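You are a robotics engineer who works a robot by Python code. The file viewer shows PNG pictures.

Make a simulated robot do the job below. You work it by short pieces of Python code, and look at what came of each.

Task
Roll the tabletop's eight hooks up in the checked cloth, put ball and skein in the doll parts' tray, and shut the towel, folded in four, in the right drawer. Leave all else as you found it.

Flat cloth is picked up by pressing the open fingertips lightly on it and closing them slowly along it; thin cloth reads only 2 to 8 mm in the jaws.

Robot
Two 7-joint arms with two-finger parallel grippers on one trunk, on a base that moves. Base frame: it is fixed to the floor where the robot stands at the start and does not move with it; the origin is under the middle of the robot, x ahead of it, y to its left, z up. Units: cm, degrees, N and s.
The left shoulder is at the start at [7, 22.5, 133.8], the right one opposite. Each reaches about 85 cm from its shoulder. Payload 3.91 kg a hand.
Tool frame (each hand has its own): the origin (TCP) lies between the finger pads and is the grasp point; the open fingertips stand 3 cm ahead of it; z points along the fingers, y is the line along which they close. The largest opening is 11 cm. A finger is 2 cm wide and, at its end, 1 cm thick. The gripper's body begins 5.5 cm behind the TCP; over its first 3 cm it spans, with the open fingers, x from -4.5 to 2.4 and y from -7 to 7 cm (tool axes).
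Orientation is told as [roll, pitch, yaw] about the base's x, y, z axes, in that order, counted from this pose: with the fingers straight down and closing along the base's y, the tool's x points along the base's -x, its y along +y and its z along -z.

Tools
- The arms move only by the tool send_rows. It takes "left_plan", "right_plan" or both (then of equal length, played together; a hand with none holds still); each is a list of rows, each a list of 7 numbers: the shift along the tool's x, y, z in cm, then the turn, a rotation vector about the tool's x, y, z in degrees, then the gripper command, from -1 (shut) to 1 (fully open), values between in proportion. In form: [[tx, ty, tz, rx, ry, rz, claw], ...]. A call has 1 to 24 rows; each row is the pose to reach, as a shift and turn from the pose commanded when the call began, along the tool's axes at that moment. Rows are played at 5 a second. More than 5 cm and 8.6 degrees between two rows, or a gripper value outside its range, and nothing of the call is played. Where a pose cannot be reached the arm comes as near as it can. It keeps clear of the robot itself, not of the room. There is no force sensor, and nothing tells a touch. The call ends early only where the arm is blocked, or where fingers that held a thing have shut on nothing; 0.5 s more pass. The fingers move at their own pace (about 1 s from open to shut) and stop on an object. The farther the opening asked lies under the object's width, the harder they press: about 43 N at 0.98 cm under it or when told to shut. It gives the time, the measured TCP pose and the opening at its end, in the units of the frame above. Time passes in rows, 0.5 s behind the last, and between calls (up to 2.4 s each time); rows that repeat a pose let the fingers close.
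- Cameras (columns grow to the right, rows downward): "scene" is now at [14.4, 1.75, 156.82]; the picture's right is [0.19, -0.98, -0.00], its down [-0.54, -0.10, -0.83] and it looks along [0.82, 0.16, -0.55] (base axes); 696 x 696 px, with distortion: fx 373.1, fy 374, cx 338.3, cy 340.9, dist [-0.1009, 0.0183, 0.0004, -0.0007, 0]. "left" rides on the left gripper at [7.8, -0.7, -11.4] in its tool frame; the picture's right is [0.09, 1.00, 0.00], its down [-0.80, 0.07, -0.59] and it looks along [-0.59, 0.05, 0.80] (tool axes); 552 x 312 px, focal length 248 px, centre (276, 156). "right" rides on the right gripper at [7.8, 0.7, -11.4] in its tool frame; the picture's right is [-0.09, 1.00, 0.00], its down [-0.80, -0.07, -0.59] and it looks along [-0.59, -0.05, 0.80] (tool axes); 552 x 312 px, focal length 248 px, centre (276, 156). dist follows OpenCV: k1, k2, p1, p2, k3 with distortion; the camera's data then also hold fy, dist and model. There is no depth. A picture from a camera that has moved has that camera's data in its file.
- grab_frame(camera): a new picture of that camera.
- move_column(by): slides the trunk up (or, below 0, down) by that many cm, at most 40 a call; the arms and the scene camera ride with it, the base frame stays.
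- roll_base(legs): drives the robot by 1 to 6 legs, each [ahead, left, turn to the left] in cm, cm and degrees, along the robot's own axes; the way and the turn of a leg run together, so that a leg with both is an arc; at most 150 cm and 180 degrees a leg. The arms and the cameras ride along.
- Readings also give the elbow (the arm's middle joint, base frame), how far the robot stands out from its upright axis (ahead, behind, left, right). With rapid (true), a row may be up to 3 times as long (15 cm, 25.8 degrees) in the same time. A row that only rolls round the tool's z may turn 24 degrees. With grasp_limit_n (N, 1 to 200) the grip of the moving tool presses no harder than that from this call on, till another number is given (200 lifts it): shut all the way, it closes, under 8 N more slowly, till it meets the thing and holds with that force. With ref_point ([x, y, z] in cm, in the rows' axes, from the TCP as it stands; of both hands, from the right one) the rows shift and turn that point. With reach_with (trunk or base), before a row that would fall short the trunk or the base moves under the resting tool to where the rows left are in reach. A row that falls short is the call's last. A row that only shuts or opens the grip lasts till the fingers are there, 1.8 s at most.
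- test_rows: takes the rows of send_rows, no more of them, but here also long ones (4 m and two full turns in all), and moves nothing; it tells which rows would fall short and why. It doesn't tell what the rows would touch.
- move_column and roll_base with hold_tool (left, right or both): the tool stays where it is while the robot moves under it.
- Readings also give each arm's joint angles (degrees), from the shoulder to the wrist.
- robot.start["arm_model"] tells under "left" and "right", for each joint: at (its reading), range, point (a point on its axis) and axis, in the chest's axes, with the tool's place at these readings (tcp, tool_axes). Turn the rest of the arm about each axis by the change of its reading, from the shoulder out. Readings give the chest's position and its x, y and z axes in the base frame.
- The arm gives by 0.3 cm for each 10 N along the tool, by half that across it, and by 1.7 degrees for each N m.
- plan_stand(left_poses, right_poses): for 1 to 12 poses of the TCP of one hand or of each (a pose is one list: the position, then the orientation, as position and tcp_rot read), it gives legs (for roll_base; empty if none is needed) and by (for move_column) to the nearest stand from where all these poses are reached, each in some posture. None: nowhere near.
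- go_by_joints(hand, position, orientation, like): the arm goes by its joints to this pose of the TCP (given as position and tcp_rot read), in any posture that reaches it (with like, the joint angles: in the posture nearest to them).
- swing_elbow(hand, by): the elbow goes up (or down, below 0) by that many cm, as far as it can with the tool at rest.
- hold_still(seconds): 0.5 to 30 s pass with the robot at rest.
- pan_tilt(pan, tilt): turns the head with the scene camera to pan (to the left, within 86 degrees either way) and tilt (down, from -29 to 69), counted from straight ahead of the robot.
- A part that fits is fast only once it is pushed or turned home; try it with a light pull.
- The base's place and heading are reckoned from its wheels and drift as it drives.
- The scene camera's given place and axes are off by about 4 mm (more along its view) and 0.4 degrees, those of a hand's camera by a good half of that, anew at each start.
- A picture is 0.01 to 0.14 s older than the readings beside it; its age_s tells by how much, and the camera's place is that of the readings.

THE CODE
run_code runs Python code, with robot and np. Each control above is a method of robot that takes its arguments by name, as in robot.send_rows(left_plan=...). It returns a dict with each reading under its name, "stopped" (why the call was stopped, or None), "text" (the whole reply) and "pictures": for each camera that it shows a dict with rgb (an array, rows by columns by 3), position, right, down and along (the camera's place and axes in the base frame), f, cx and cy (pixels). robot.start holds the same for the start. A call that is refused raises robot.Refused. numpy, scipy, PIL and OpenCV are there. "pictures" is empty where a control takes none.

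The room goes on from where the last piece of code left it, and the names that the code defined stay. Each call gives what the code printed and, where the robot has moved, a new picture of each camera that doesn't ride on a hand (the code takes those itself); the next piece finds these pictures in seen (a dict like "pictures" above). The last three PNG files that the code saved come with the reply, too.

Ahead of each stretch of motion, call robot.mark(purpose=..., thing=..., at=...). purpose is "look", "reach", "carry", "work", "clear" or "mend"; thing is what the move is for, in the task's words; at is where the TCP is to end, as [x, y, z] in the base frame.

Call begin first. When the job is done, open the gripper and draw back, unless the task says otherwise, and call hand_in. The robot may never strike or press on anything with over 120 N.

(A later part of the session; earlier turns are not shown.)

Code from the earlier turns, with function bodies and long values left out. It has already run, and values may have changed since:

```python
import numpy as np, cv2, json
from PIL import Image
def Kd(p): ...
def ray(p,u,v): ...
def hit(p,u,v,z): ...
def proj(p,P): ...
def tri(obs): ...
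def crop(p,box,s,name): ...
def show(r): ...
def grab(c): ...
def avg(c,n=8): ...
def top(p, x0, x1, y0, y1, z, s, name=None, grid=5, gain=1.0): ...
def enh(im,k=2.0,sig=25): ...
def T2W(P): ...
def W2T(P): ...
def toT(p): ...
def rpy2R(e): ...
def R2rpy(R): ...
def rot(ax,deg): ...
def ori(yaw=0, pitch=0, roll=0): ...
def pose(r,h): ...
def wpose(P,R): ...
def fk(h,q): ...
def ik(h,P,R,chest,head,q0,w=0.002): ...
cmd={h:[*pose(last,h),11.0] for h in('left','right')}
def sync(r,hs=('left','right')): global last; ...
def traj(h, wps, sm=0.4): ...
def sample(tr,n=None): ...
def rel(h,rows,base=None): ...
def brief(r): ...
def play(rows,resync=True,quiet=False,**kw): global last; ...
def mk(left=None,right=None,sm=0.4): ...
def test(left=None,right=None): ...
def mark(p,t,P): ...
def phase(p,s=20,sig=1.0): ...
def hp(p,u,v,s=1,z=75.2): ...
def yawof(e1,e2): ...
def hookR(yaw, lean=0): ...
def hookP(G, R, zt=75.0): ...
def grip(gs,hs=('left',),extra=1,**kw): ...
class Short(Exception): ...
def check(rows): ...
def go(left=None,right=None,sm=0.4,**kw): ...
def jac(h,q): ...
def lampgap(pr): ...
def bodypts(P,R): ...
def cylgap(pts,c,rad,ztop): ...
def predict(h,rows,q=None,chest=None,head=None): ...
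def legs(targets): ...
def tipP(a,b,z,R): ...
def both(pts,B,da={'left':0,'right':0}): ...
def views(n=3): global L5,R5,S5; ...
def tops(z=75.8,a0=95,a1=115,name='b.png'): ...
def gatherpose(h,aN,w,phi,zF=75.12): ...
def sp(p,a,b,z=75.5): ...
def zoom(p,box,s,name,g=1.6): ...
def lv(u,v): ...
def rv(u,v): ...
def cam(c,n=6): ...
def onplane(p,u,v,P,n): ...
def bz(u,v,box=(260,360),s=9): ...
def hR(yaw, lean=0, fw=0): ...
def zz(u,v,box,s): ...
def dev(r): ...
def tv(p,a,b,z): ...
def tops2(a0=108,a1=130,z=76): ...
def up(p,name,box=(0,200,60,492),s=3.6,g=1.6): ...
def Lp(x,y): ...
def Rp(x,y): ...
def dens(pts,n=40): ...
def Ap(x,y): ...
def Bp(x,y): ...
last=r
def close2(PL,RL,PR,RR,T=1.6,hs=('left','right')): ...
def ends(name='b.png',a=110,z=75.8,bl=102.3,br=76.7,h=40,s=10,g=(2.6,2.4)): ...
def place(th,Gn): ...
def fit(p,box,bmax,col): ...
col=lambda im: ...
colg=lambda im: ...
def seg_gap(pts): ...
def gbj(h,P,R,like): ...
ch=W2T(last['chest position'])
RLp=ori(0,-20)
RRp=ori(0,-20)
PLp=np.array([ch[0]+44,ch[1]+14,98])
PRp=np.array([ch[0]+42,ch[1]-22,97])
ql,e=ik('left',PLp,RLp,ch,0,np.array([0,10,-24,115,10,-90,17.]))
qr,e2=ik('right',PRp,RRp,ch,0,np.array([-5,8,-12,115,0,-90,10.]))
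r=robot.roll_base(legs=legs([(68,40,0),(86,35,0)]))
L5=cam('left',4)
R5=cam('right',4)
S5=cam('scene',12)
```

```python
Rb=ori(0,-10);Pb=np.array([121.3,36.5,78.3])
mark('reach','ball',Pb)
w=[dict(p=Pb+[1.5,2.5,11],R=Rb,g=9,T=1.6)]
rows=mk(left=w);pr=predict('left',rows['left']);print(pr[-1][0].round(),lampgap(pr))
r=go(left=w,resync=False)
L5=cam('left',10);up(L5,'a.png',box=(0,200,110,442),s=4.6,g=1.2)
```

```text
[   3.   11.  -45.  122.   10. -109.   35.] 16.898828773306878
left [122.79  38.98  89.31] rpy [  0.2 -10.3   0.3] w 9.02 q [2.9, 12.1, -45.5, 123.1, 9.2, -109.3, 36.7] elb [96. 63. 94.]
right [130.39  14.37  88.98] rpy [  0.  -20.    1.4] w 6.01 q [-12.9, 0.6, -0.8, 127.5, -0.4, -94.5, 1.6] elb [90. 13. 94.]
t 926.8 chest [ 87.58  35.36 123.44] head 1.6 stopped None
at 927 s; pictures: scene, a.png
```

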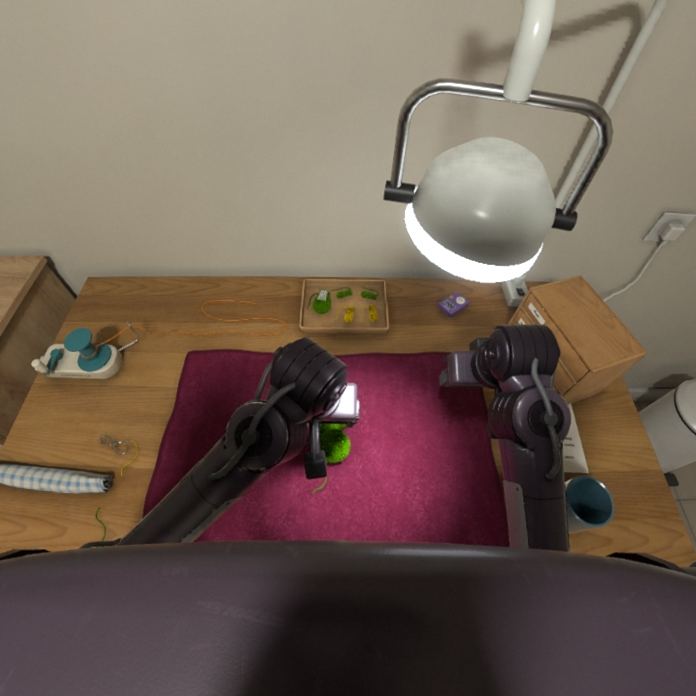

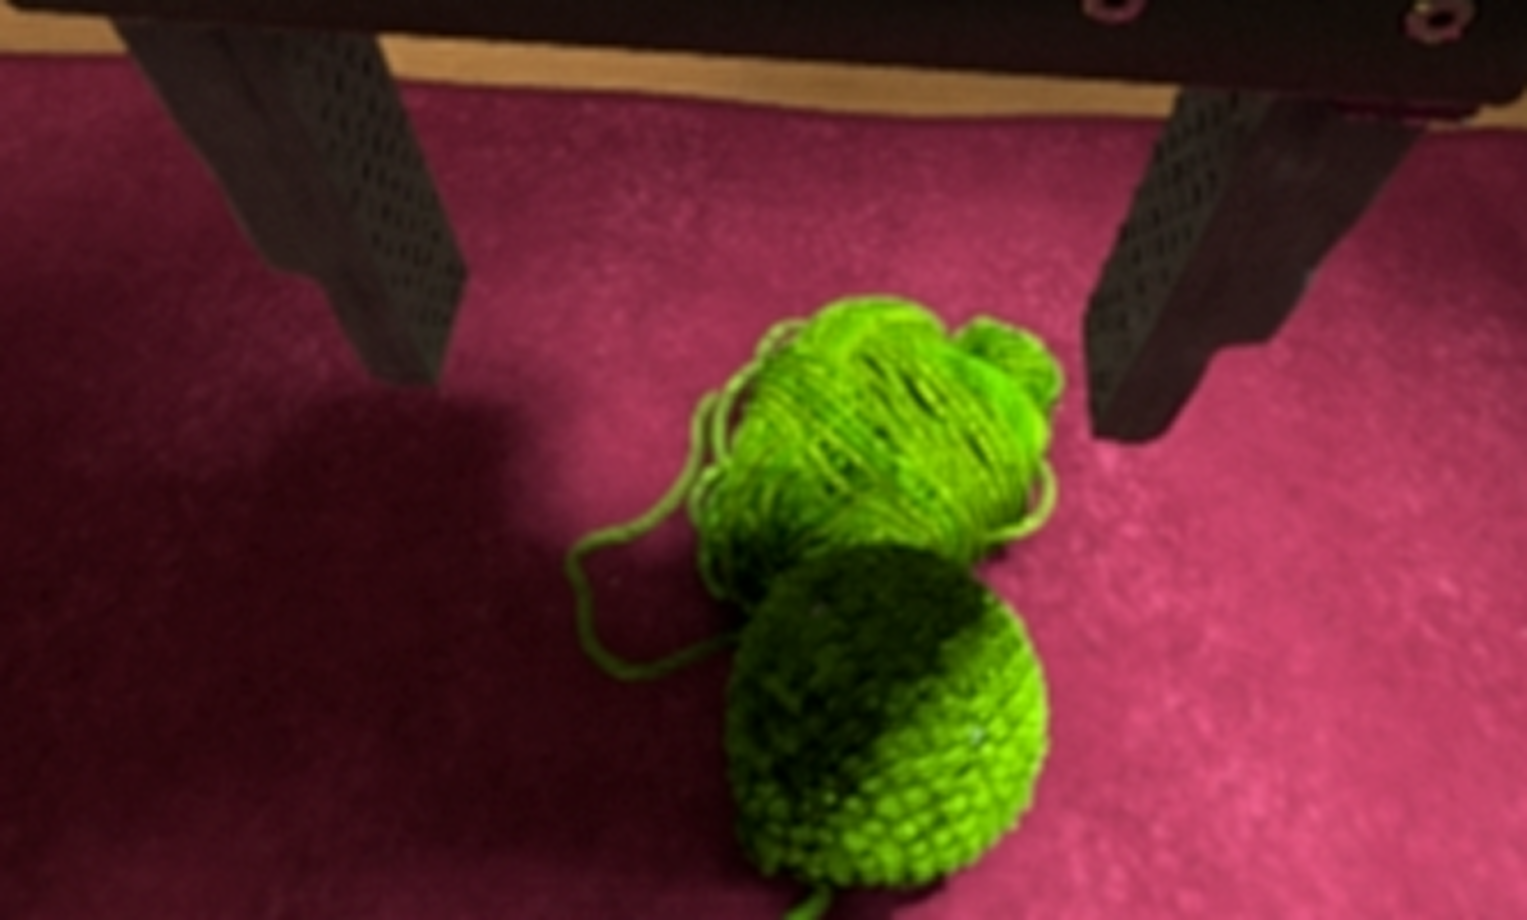

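```python
import inspect
views()
print(cmd)
```

```text
{'left': [array([122.8,  39. ,  89.3]), array([[-0.98, -0.  ,  0.17],
       [-0.  ,  1.  ,  0.  ],
       [-0.17,  0.  , -0.98]]), 9.0], 'right': [array([130.37,  14.39,  88.99]), array([[-0.94, -0.02,  0.34],
       [-0.02,  1.  ,  0.01],
       [-0.34,  0.  , -0.94]]), 6.0]}
at 927 s; pictures: a.png, c.png
```

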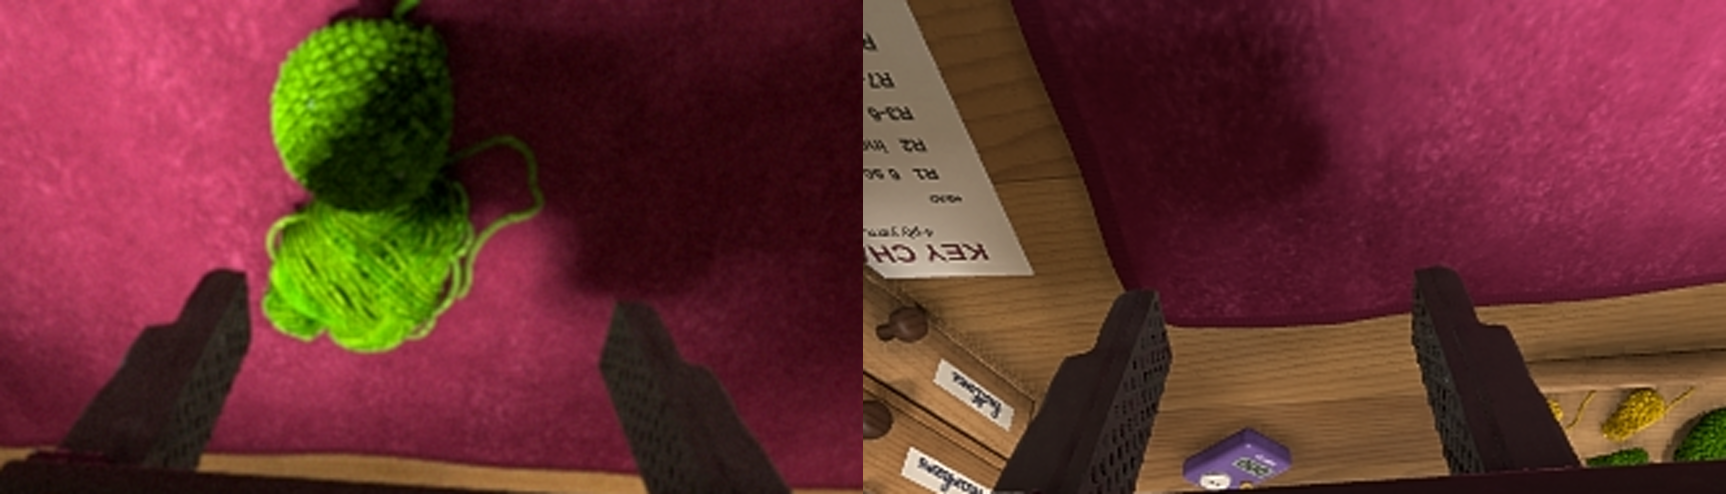

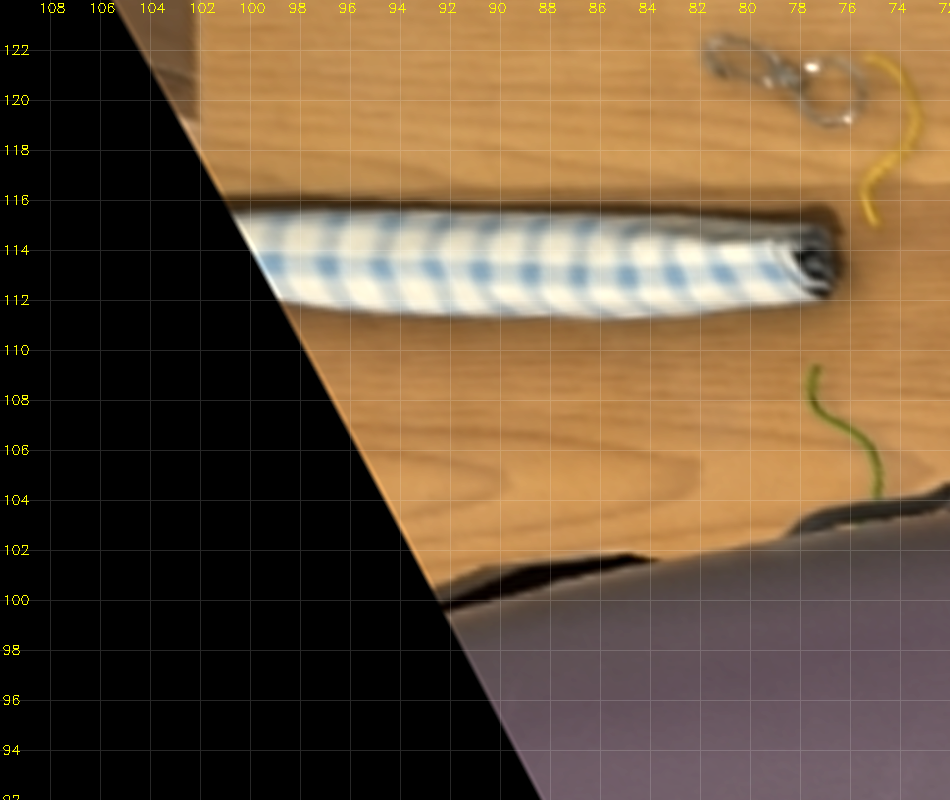

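```python
Image.fromarray(S5['rgb']).resize((1392,1392),Image.BICUBIC).save('s.png')
up(L5,'a.png',box=(0,160,170,350),s=6.,g=1.8)
top(S5,108,170,15,55,77,16,'c.png',grid=2,gain=1.5)
brief(last)
```

```text
left [122.79  38.98  89.31] rpy [  0.2 -10.3   0.3] w 9.02 q [2.9, 12.1, -45.5, 123.1, 9.2, -109.3, 36.7] elb [96. 63. 94.]
right [130.39  14.37  88.98] rpy [  0.  -20.    1.4] w 6.01 q [-12.9, 0.6, -0.8, 127.5, -0.4, -94.5, 1.6] elb [90. 13. 94.]
t 926.8 chest [ 87.58  35.36 123.44] head 1.6 stopped None
at 927 s; pictures: s.png, a.png, c.png
```

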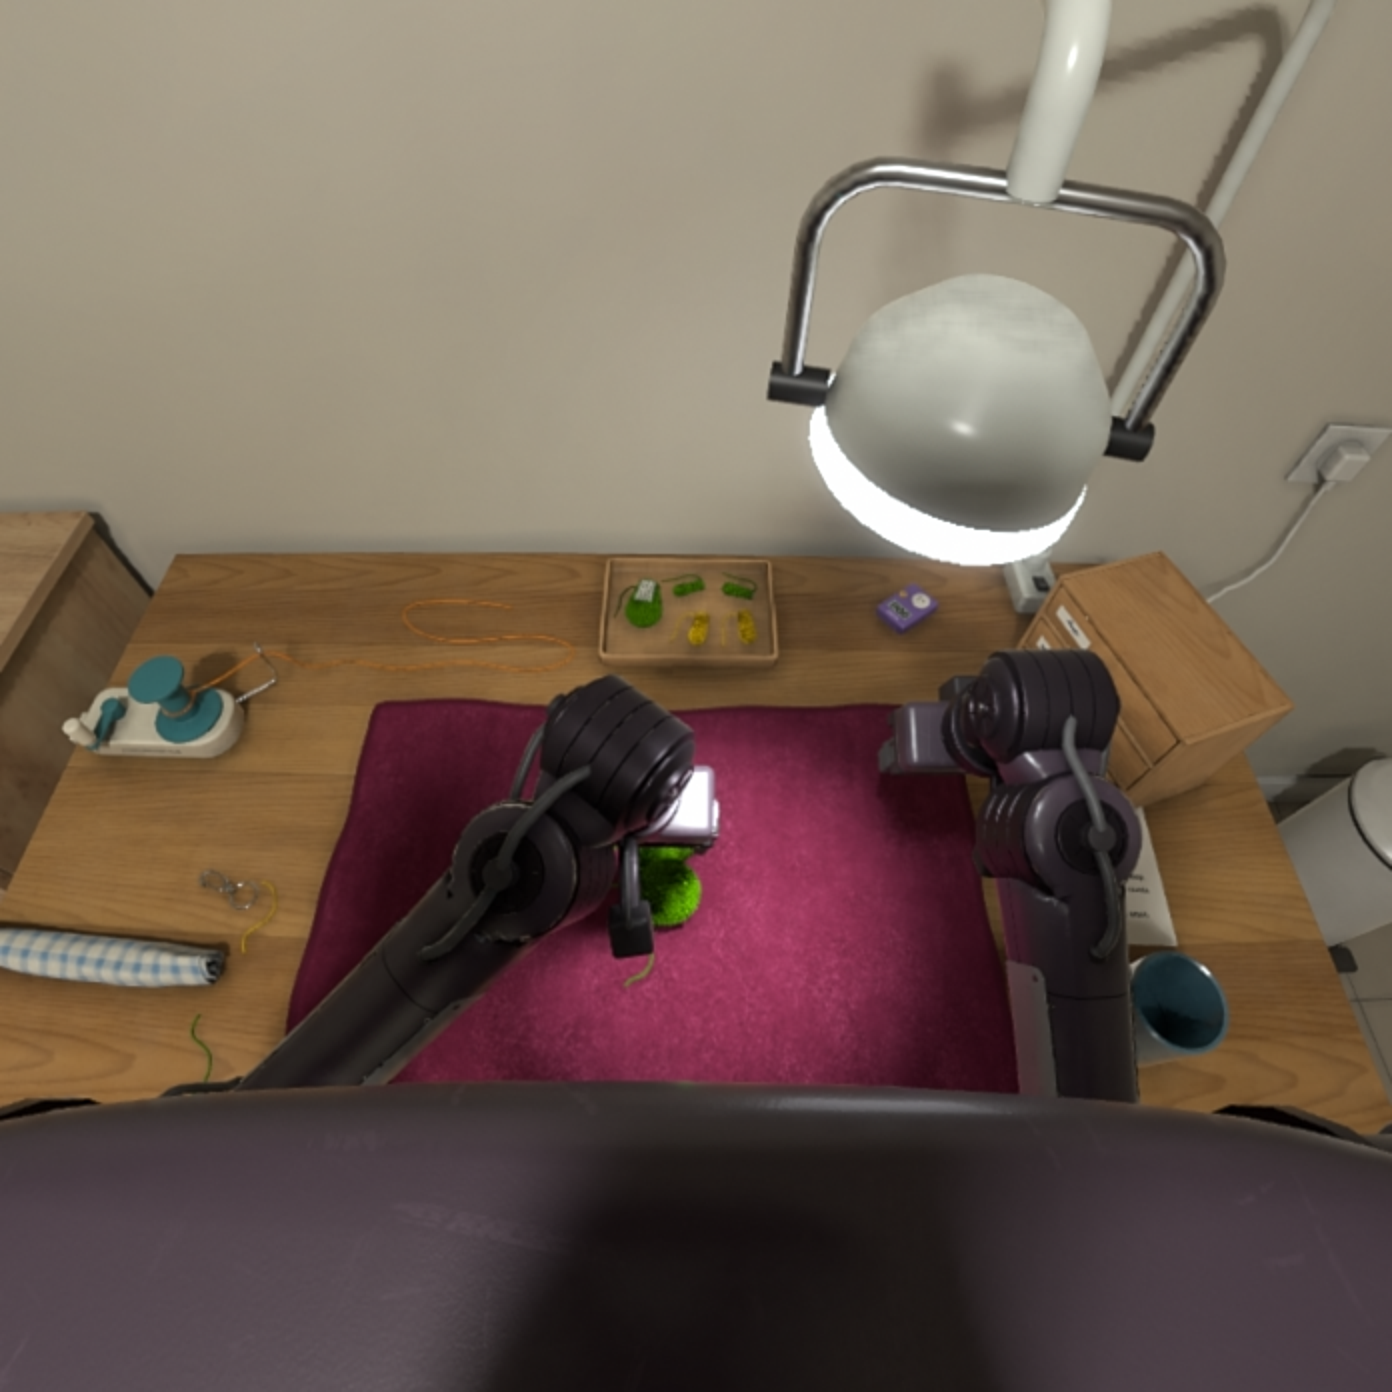

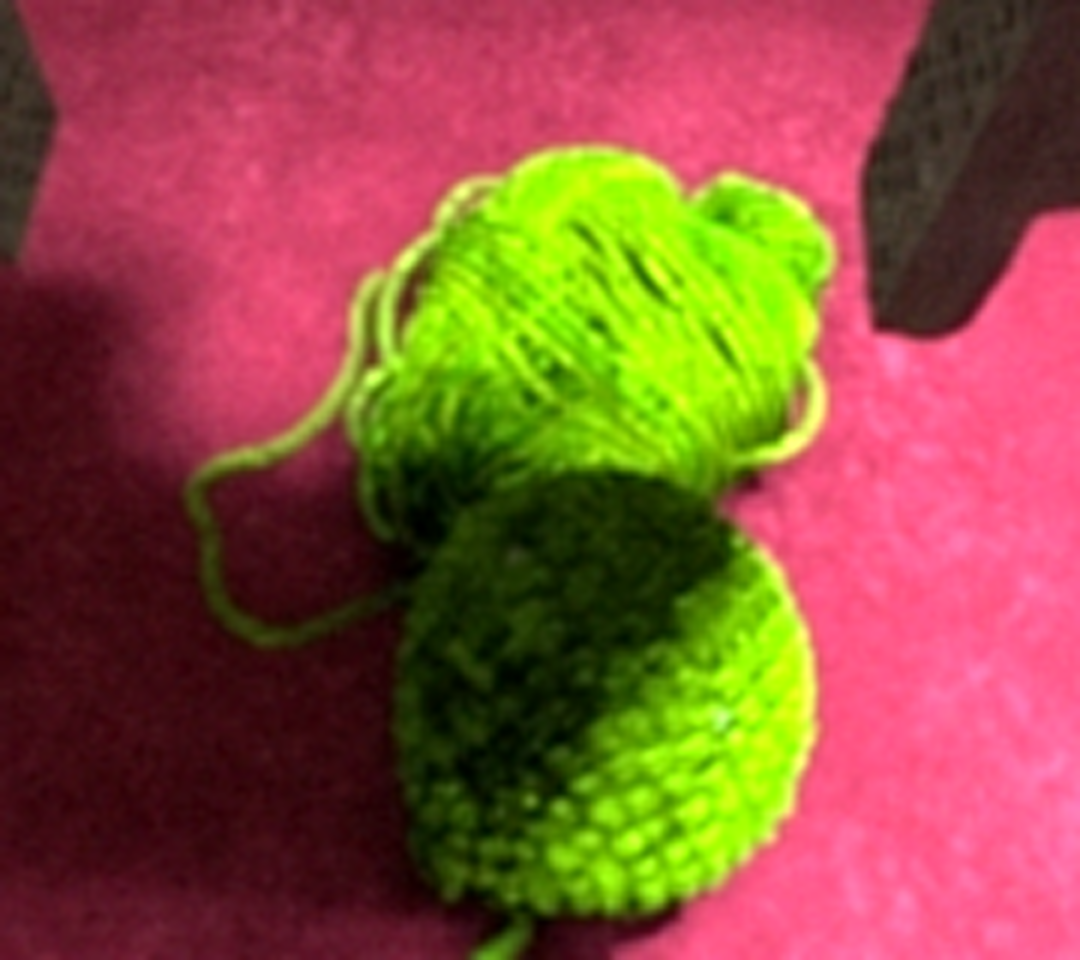

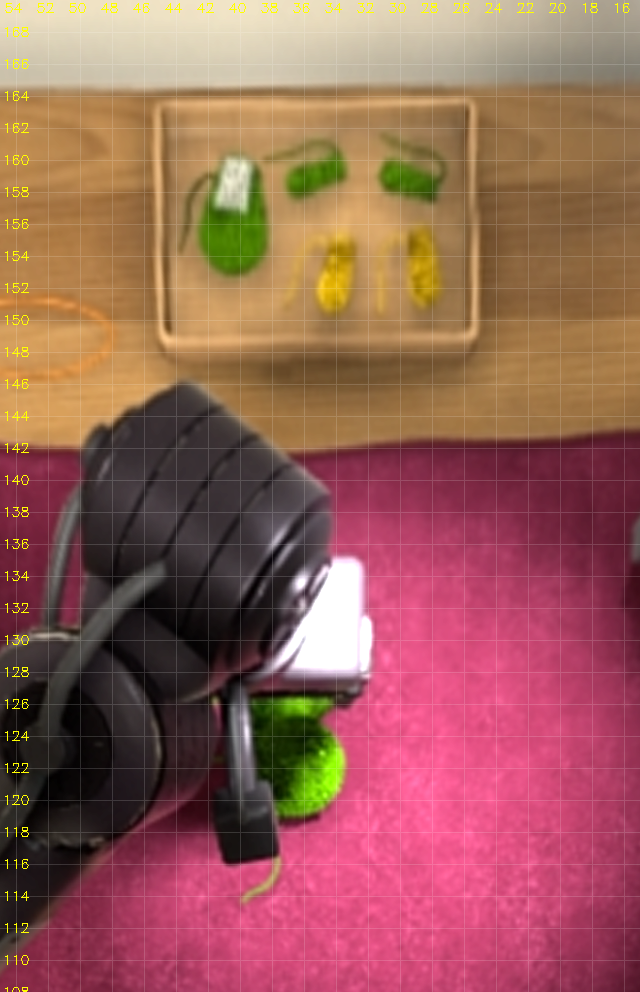

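```python
Pb=np.array([121.2,36.5,79.0])
mark('reach','ball',Pb)
r=go(left=[dict(p=[121.4,36.6,84.5],R=Rb,g=8.2,T=.7),dict(p=Pb,R=Rb,g=7.8,T=.8)],resync=False)
r=grip([3.0],('left',),0,grasp_limit_n=12)
L5=cam('left',3);up(L5,'a.png',box=(0,260,100,452),s=3.,g=1.8)
```

```text
left [121.22  36.45  79.02] rpy [-0.1 -9.7 -0. ] w 7.84 q [-0.6, 13.7, -51.3, 110.3, 10.0, -92.9, 41.1] elb [95. 64. 94.]
right [130.39  14.37  88.98] rpy [ -0.  -20.    1.3] w 6.01 q [-12.9, 0.6, -0.8, 127.5, -0.4, -94.5, 1.6] elb [90. 13. 94.]
t 929.0 chest [ 87.56  35.36 123.44] head 1.6 stopped None
left [121.18  36.46  79.03] rpy [-0.1 -9.9  0. ] w 3.13 q [-0.5, 13.9, -51.4, 110.4, 10.0, -92.8, 41.3] elb [95. 64. 94.]
right [130.39  14.37  88.98] rpy [ -0.  -20.    1.3] w 6.01 q [-12.9, 0.6, -0.8, 127.5, -0.4, -94.5, 1.6] elb [90. 13. 94.]
t 933.3 chest [ 87.56  35.36 123.44] head 1.6 stopped None
at 933 s; pictures: scene, a.png
```

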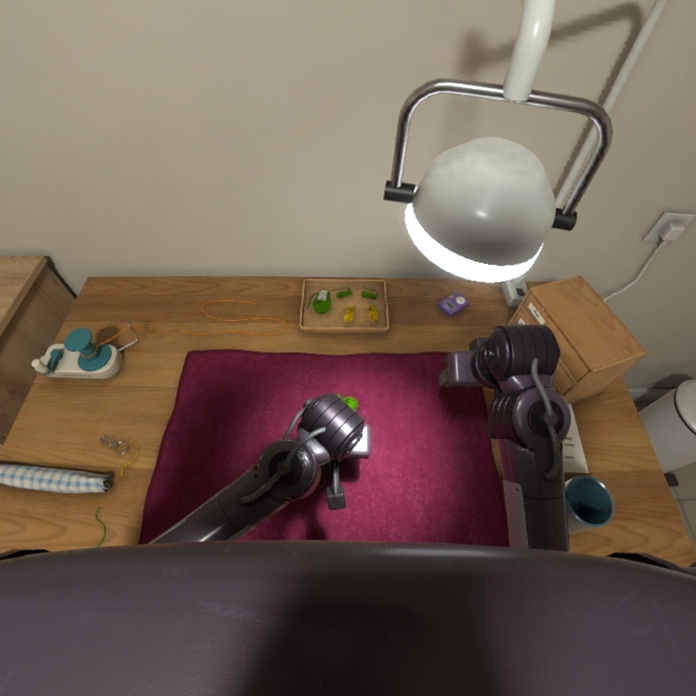

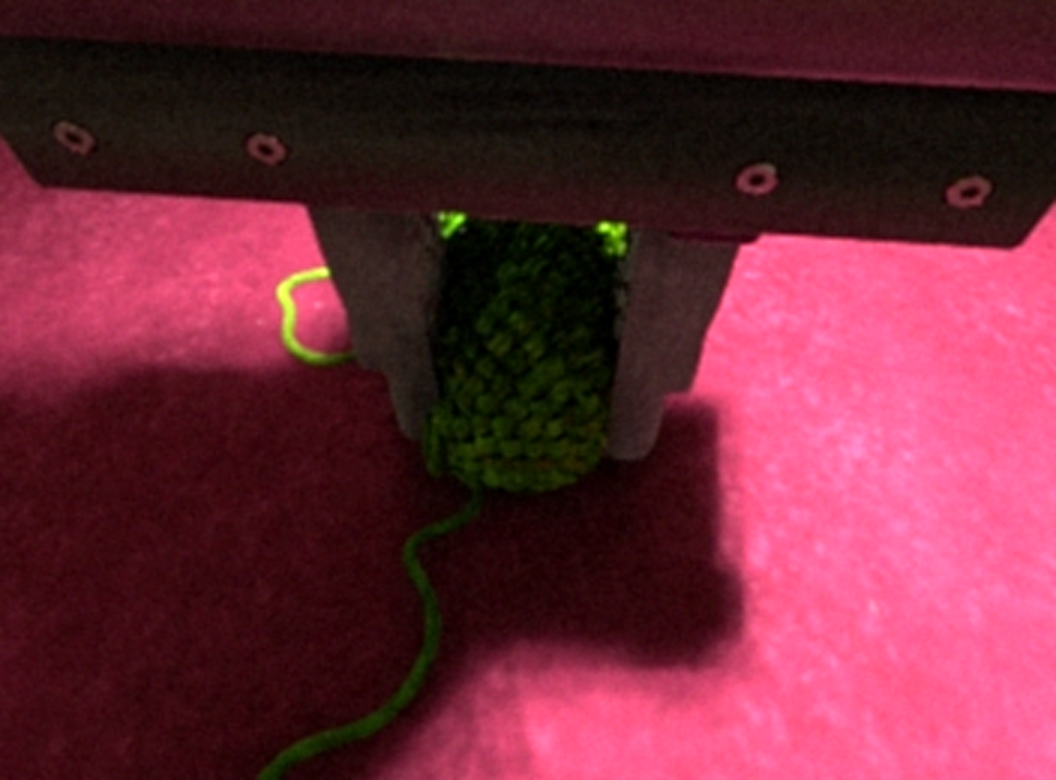

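```python
P1=np.array([122.0,36.8,86.5])
mark('carry','ball',[152,37.8,79])
r=go(left=[dict(p=[121.2,36.5,82],R=Rb,g=3.0,T=.5),dict(p=P1,R=ori(0,-14),g=3.0,T=.6)],resync=False)
L5=cam('left',3);up(L5,'a.png',box=(0,260,100,452),s=3.,g=1.8)
R5=cam('right',3);up(R5,'b.png',box=(0,312,0,552),s=2.5,g=1.5)
S5=cam('scene',4);zoom(S5,(270,330,420,520),6,'c.png')
```

```text
left [121.98  36.78  86.51] rpy [ -0.1 -13.9  -0. ] w 3.13 q [4.7, 15.7, -53.3, 120.4, 9.5, -102.1, 44.1] elb [97. 65. 94.]
right [130.39  14.38  88.98] rpy [ -0.  -20.    1.3] w 6.01 q [-12.9, 0.6, -0.8, 127.5, -0.4, -94.5, 1.5] elb [90. 13. 94.]
t 935.4 chest [ 87.57  35.37 123.44] head 1.6 stopped None
at 936 s; pictures: scene, a.png, b.png, c.png
```

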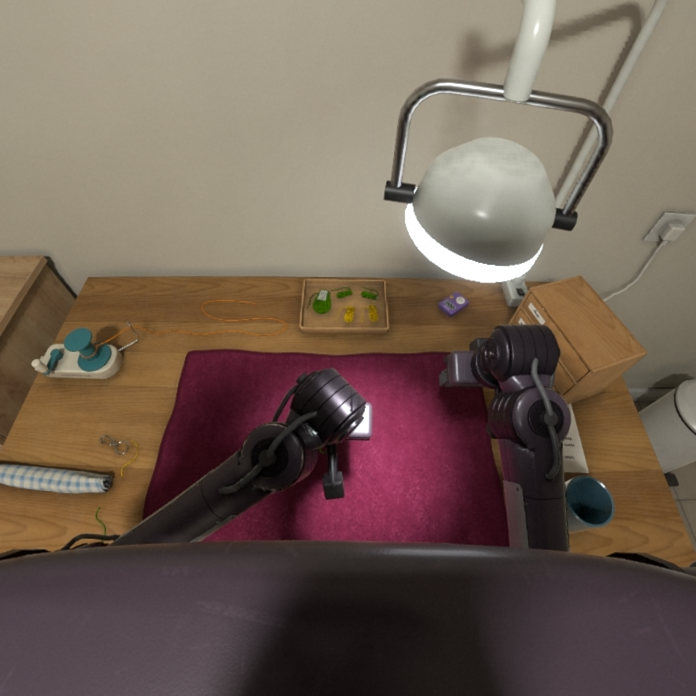

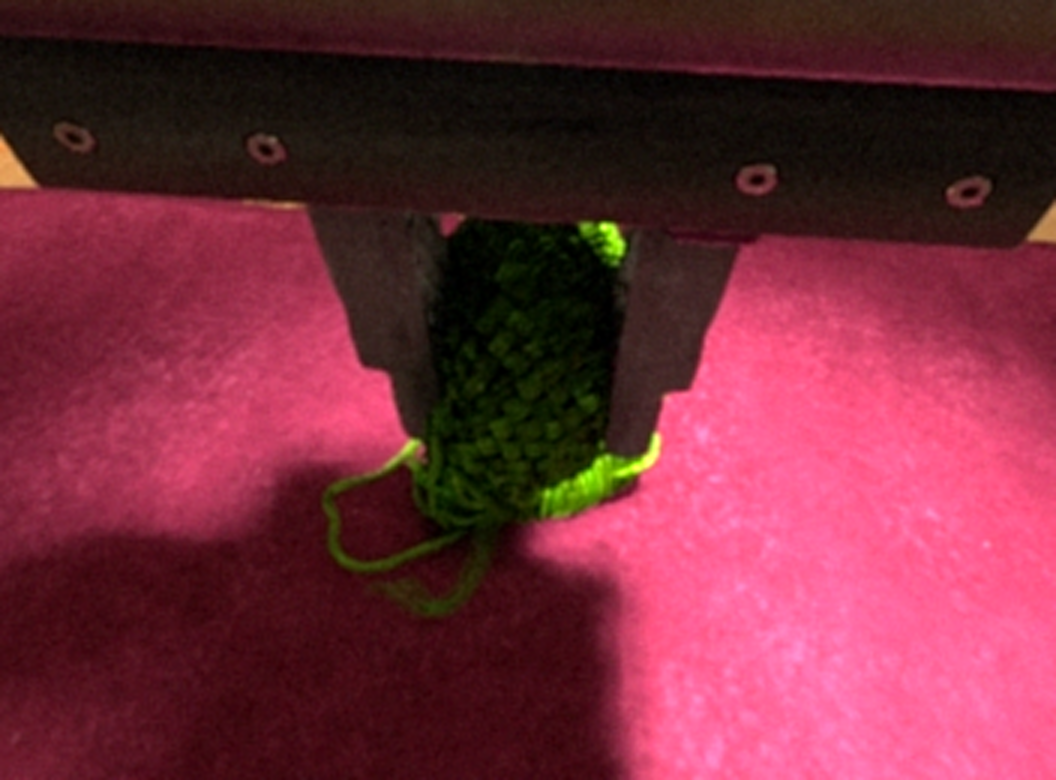

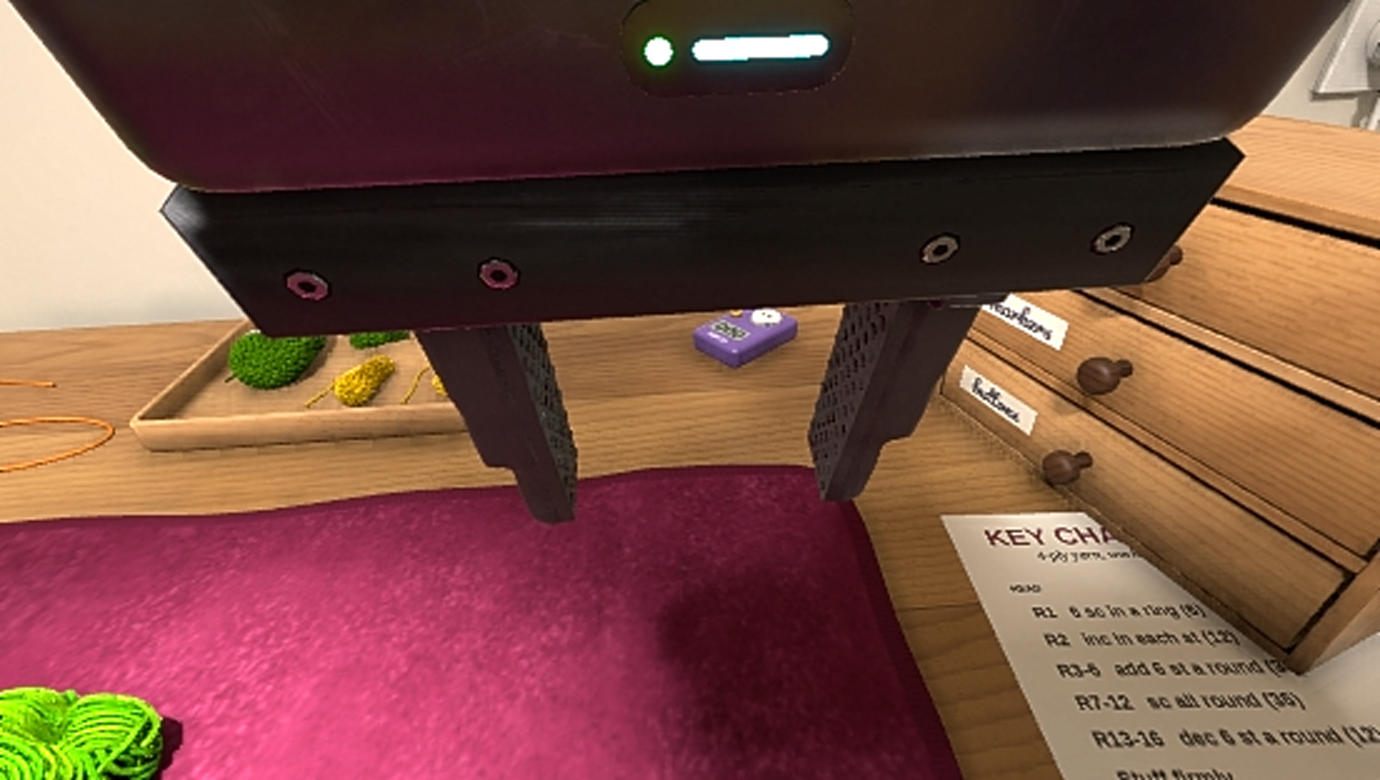

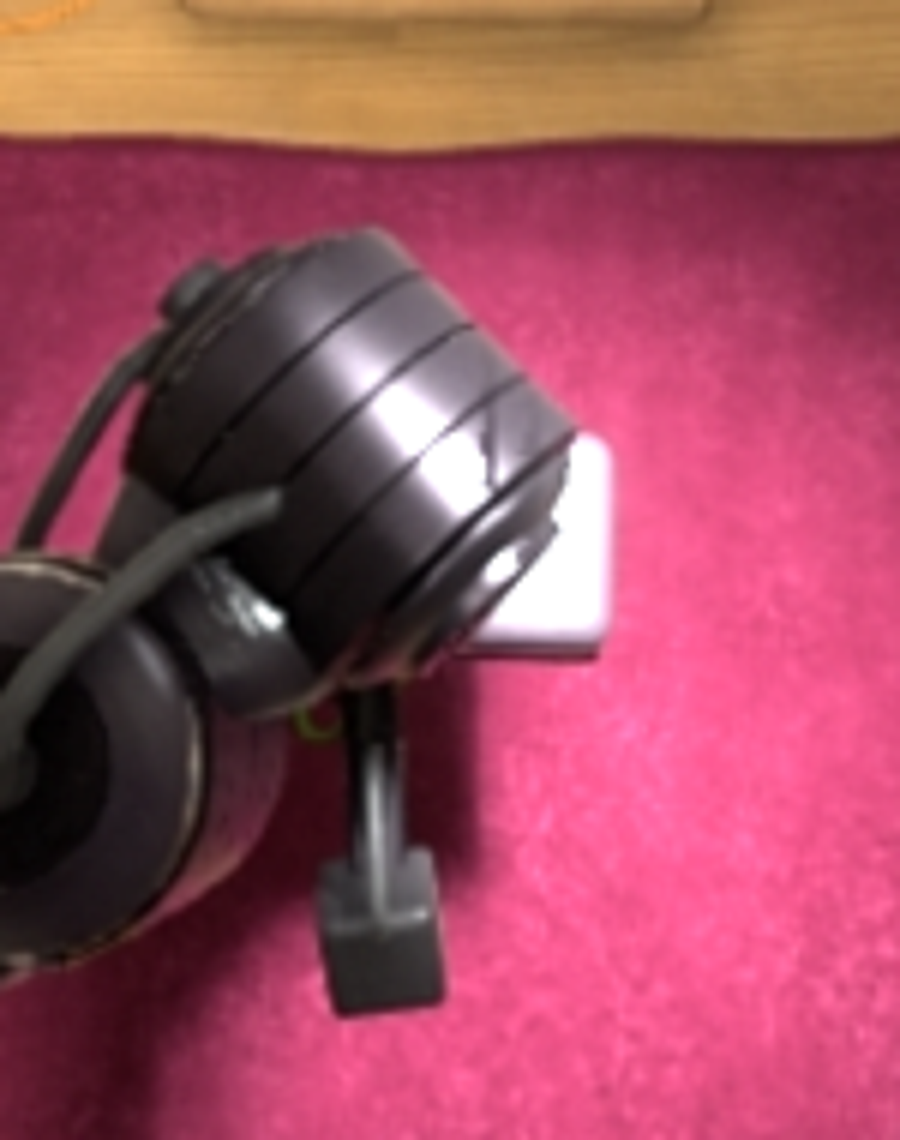

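```python
L6=cam('left',1);up(L6,'a.png',box=(20,160,190,350),s=6.,g=2.4)
top(L6,116,134,28,48,75.4,40,'b.png',grid=2,gain=2.)
Rt=ori(0,-25)
for P in([151.5,38,79],[156,31,79.5],[151.5,38,84]):
  for pit in(-20,-30):
    try:
        rows=mk(left=[dict(p=[135,37,90],R=ori(0,-18),g=3,T=1.),dict(p=np.array(P)+[-1,0,7],R=ori(0,pit),T=1.2),dict(p=P,R=ori(0,pit),T=1.)]);check(rows);pr=predict('left',rows['left']);print(P,pit,'ok',round(lampgap(pr),1),pr[-1][0].round(0),pr[-1][1][3].round(0))
    except Short as e: print(P,pit,str(e)[:300])
```

```text
[151.5, 38, 79] -20 ok 16.2 [ 36. -10. -26.  51.   3. -69.  24.] [112.  53. 101.]
[151.5, 38, 79] -30 ok 16.3 [ 31.  -4. -35.  59.   5. -62.  29.] [110.  55.  99.]
[156, 31, 79.5] -20 left hand would fall short: row 15, 16, 17, 18 (row 15: the arm would meet the robot's body; short by 1.3 cm and 0.0 degrees; the last pose is in reach with the trunk moved by -35.0 cm; with reach_with the robot looks for a place from which the rows are in reach)
[156, 31, 79.5] -30 ok 16.1 [ 51. -20. -34.  21.   4. -49.  35.] [116.  47. 107.]
[151.5, 38, 84] -20 ok 16.0 [ 35.  -9. -26.  59.   3. -77.  23.] [112.  53. 101.]
[151.5, 38, 84] -30 ok 16.1 [ 31.  -4. -34.  67.   5. -70.  28.] [111.  55.  99.]
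at 936 s; pictures: scene, a.png, b.png
```

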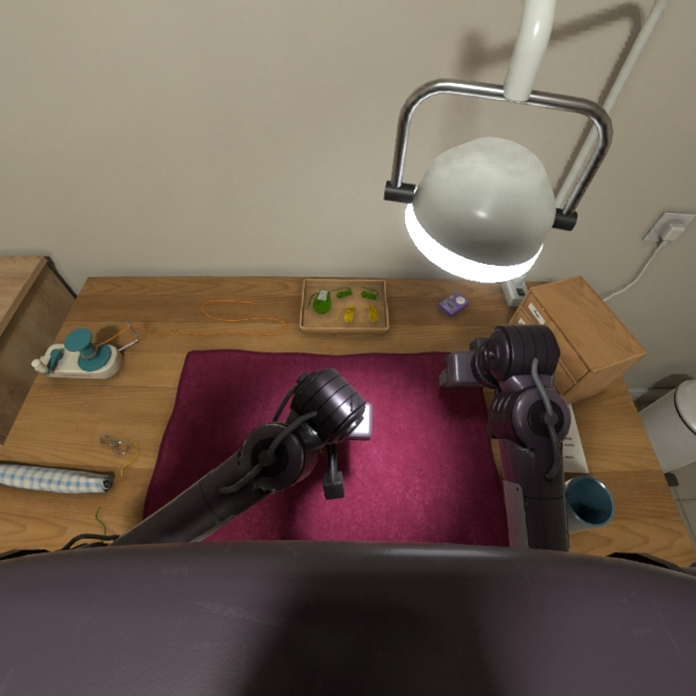

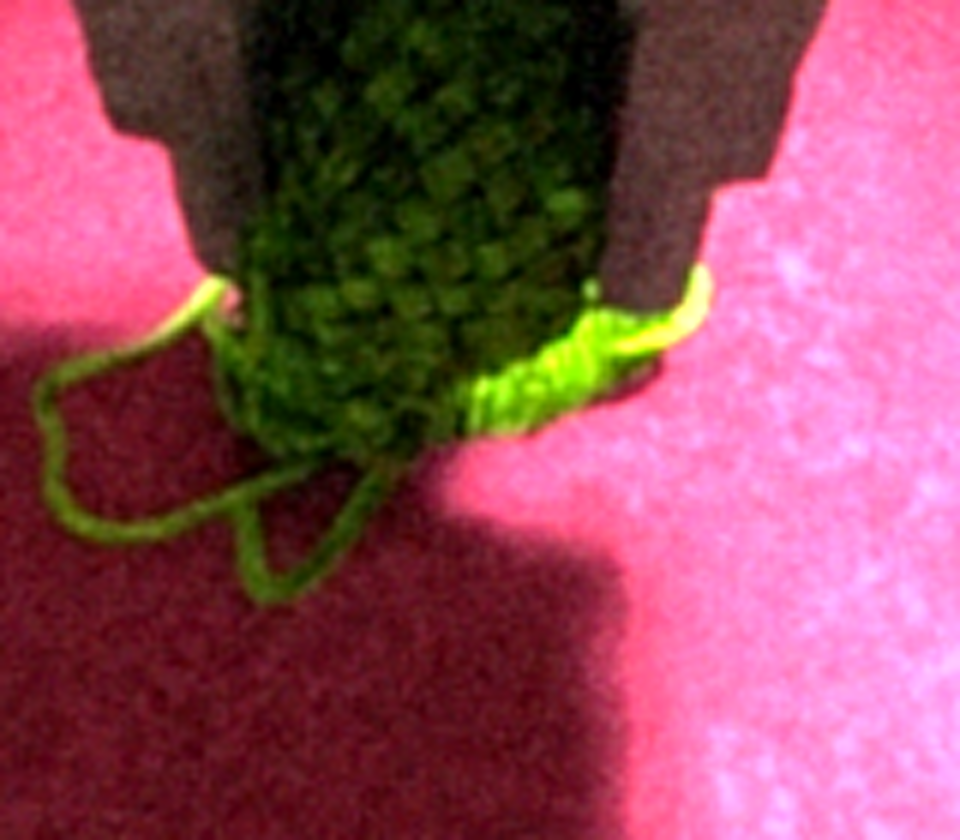

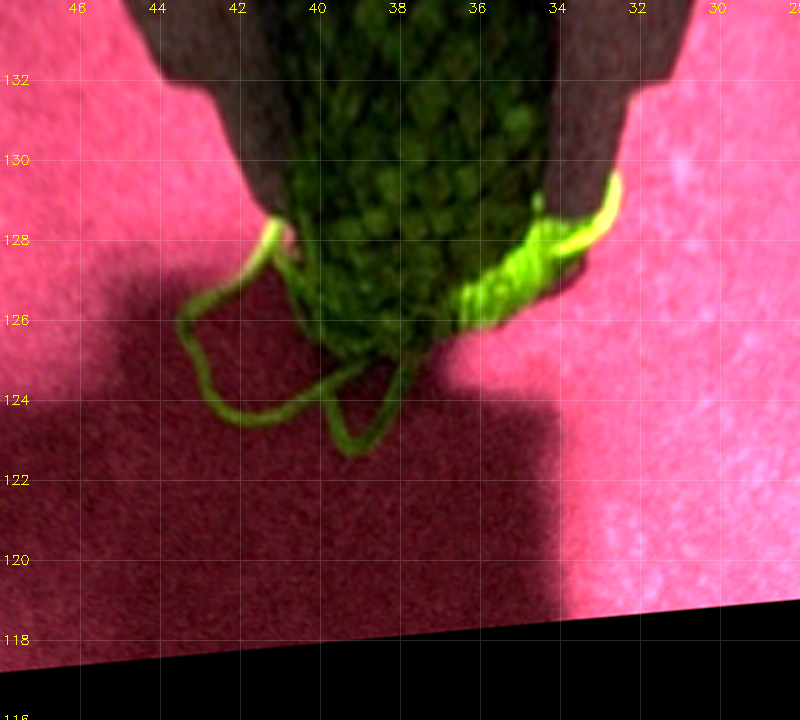

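```python
r=go(left=[dict(p=[126,37,91],R=ori(0,-16),g=3,T=.6),dict(p=[135,37.5,92],R=ori(0,-20),g=3,T=.8)],resync=False)
L5=cam('left',3);up(L5,'a.png',box=(0,260,60,492),s=3.,g=1.8)
S5=cam('scene',4);zoom(S5,(270,260,420,460),6,'c.png')
```

```text
left [135.03  37.49  91.99] rpy [ -0.2 -20.1   0. ] w 3.13 q [16.4, 4.4, -40.2, 107.9, 7.3, -101.8, 31.8] elb [104.  59.  95.]
right [130.39  14.36  88.98] rpy [  0.  -20.    1.4] w 6.01 q [-13.0, 0.6, -0.8, 127.7, -0.4, -94.5, 1.6] elb [90. 13. 94.]
t 938.3 chest [ 87.64  35.34 123.44] head 1.6 stopped None
at 938 s; pictures: scene, a.png, c.png
```

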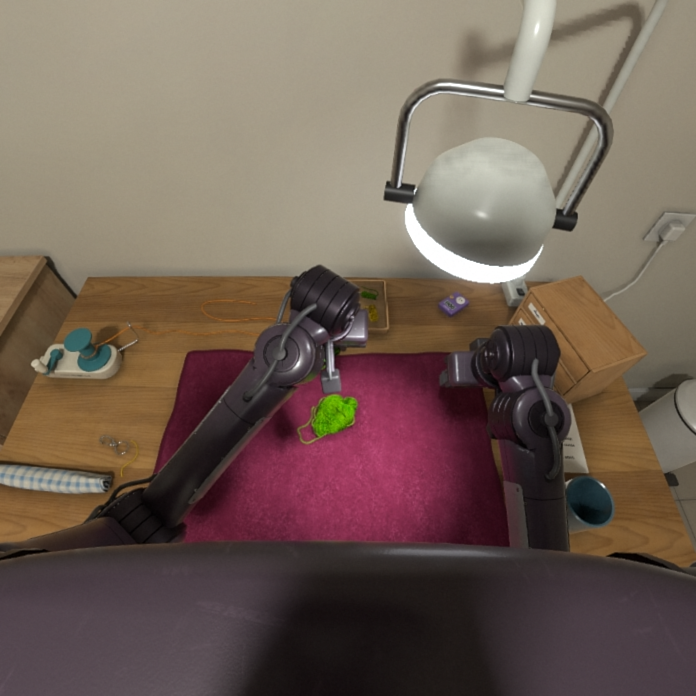

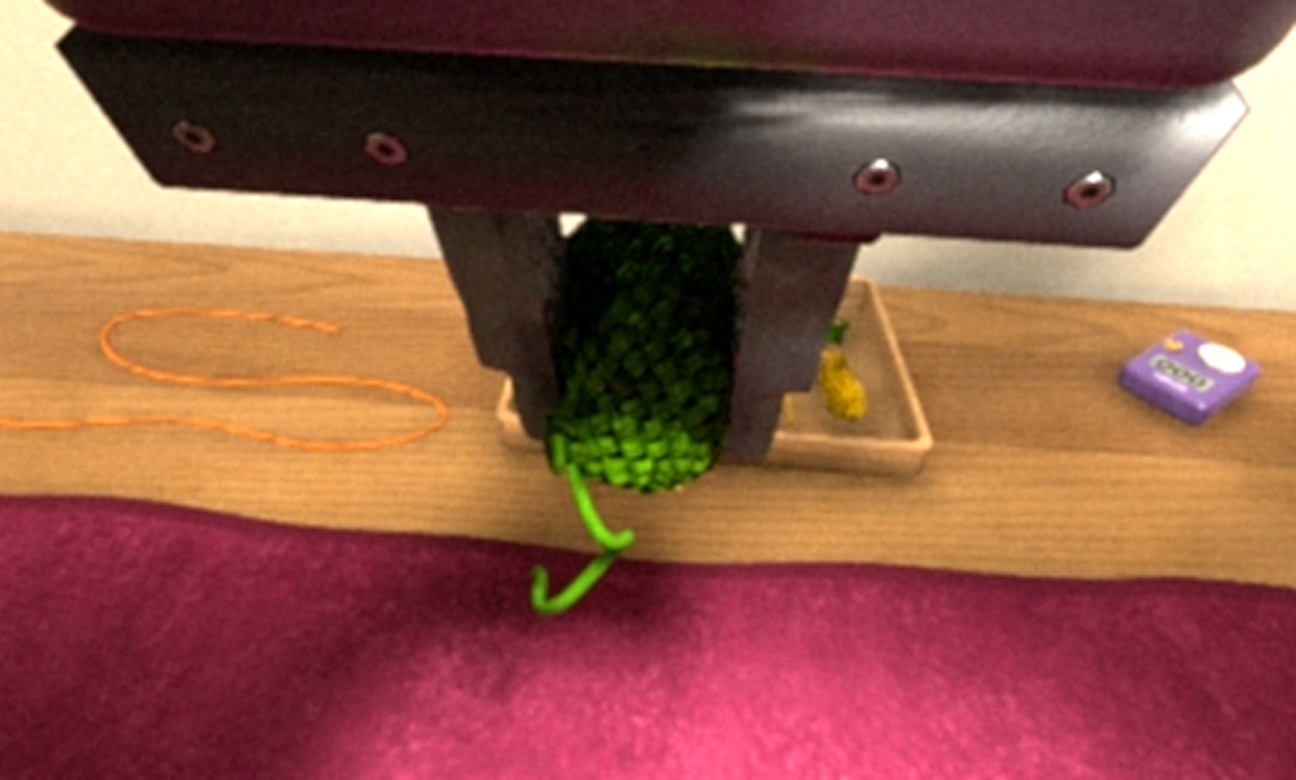

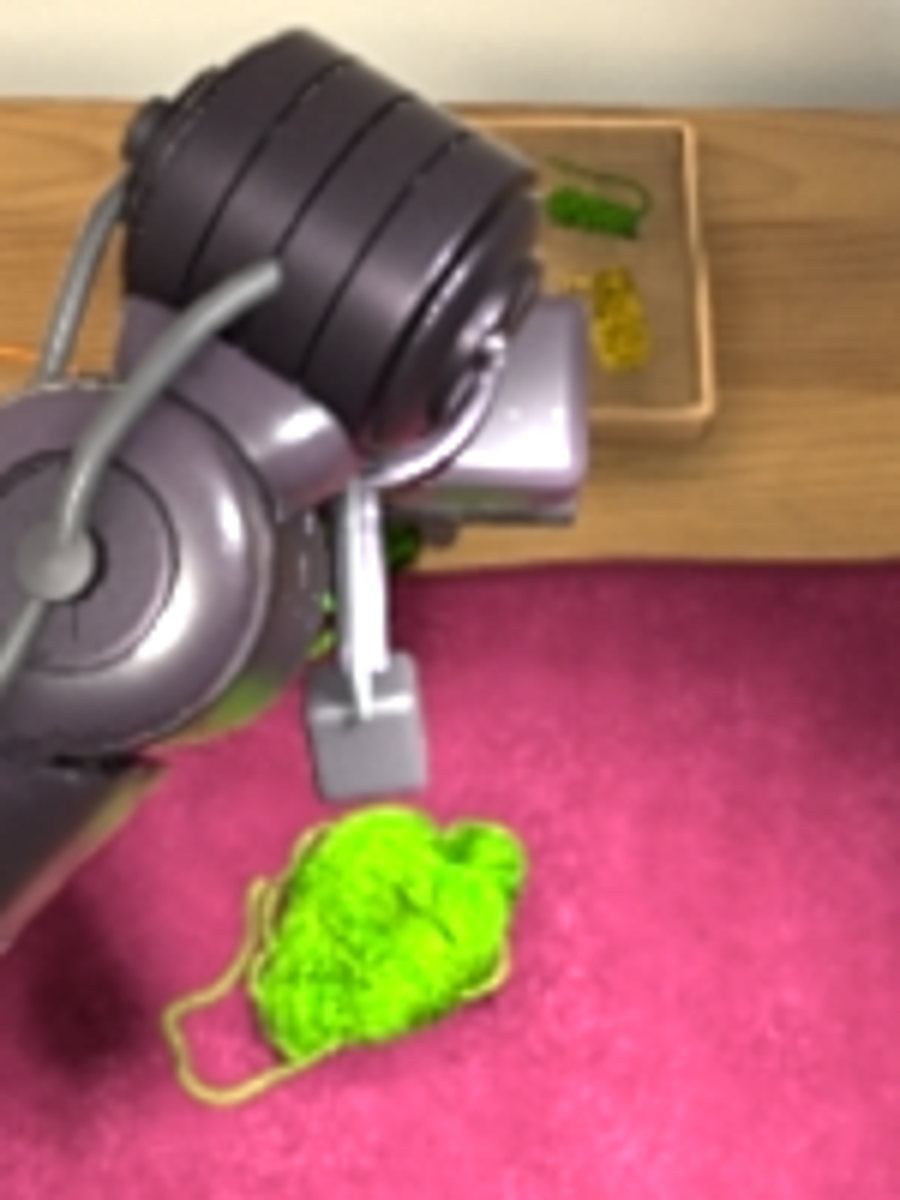

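```python
Ssk=S5
St=dict(S5);St['rgb']=np.array(Image.open('s.png').resize((696,696),Image.BICUBIC))
R5=cam('right',6)
zoom(St,(295,272,395,340),12,'a.png',g=1.4)
up(R5,'b.png',box=(125,200,370,510),s=9.,g=1.4)
top(St,146,167,22,48,76.2,40,'c.png',grid=2,gain=1.5)
print(St['position'],R5['position'])
```

```text
[ 99.22  34.91 143.36] [119.29  15.13  97.03]
at 938 s; pictures: a.png, b.png, c.png
```

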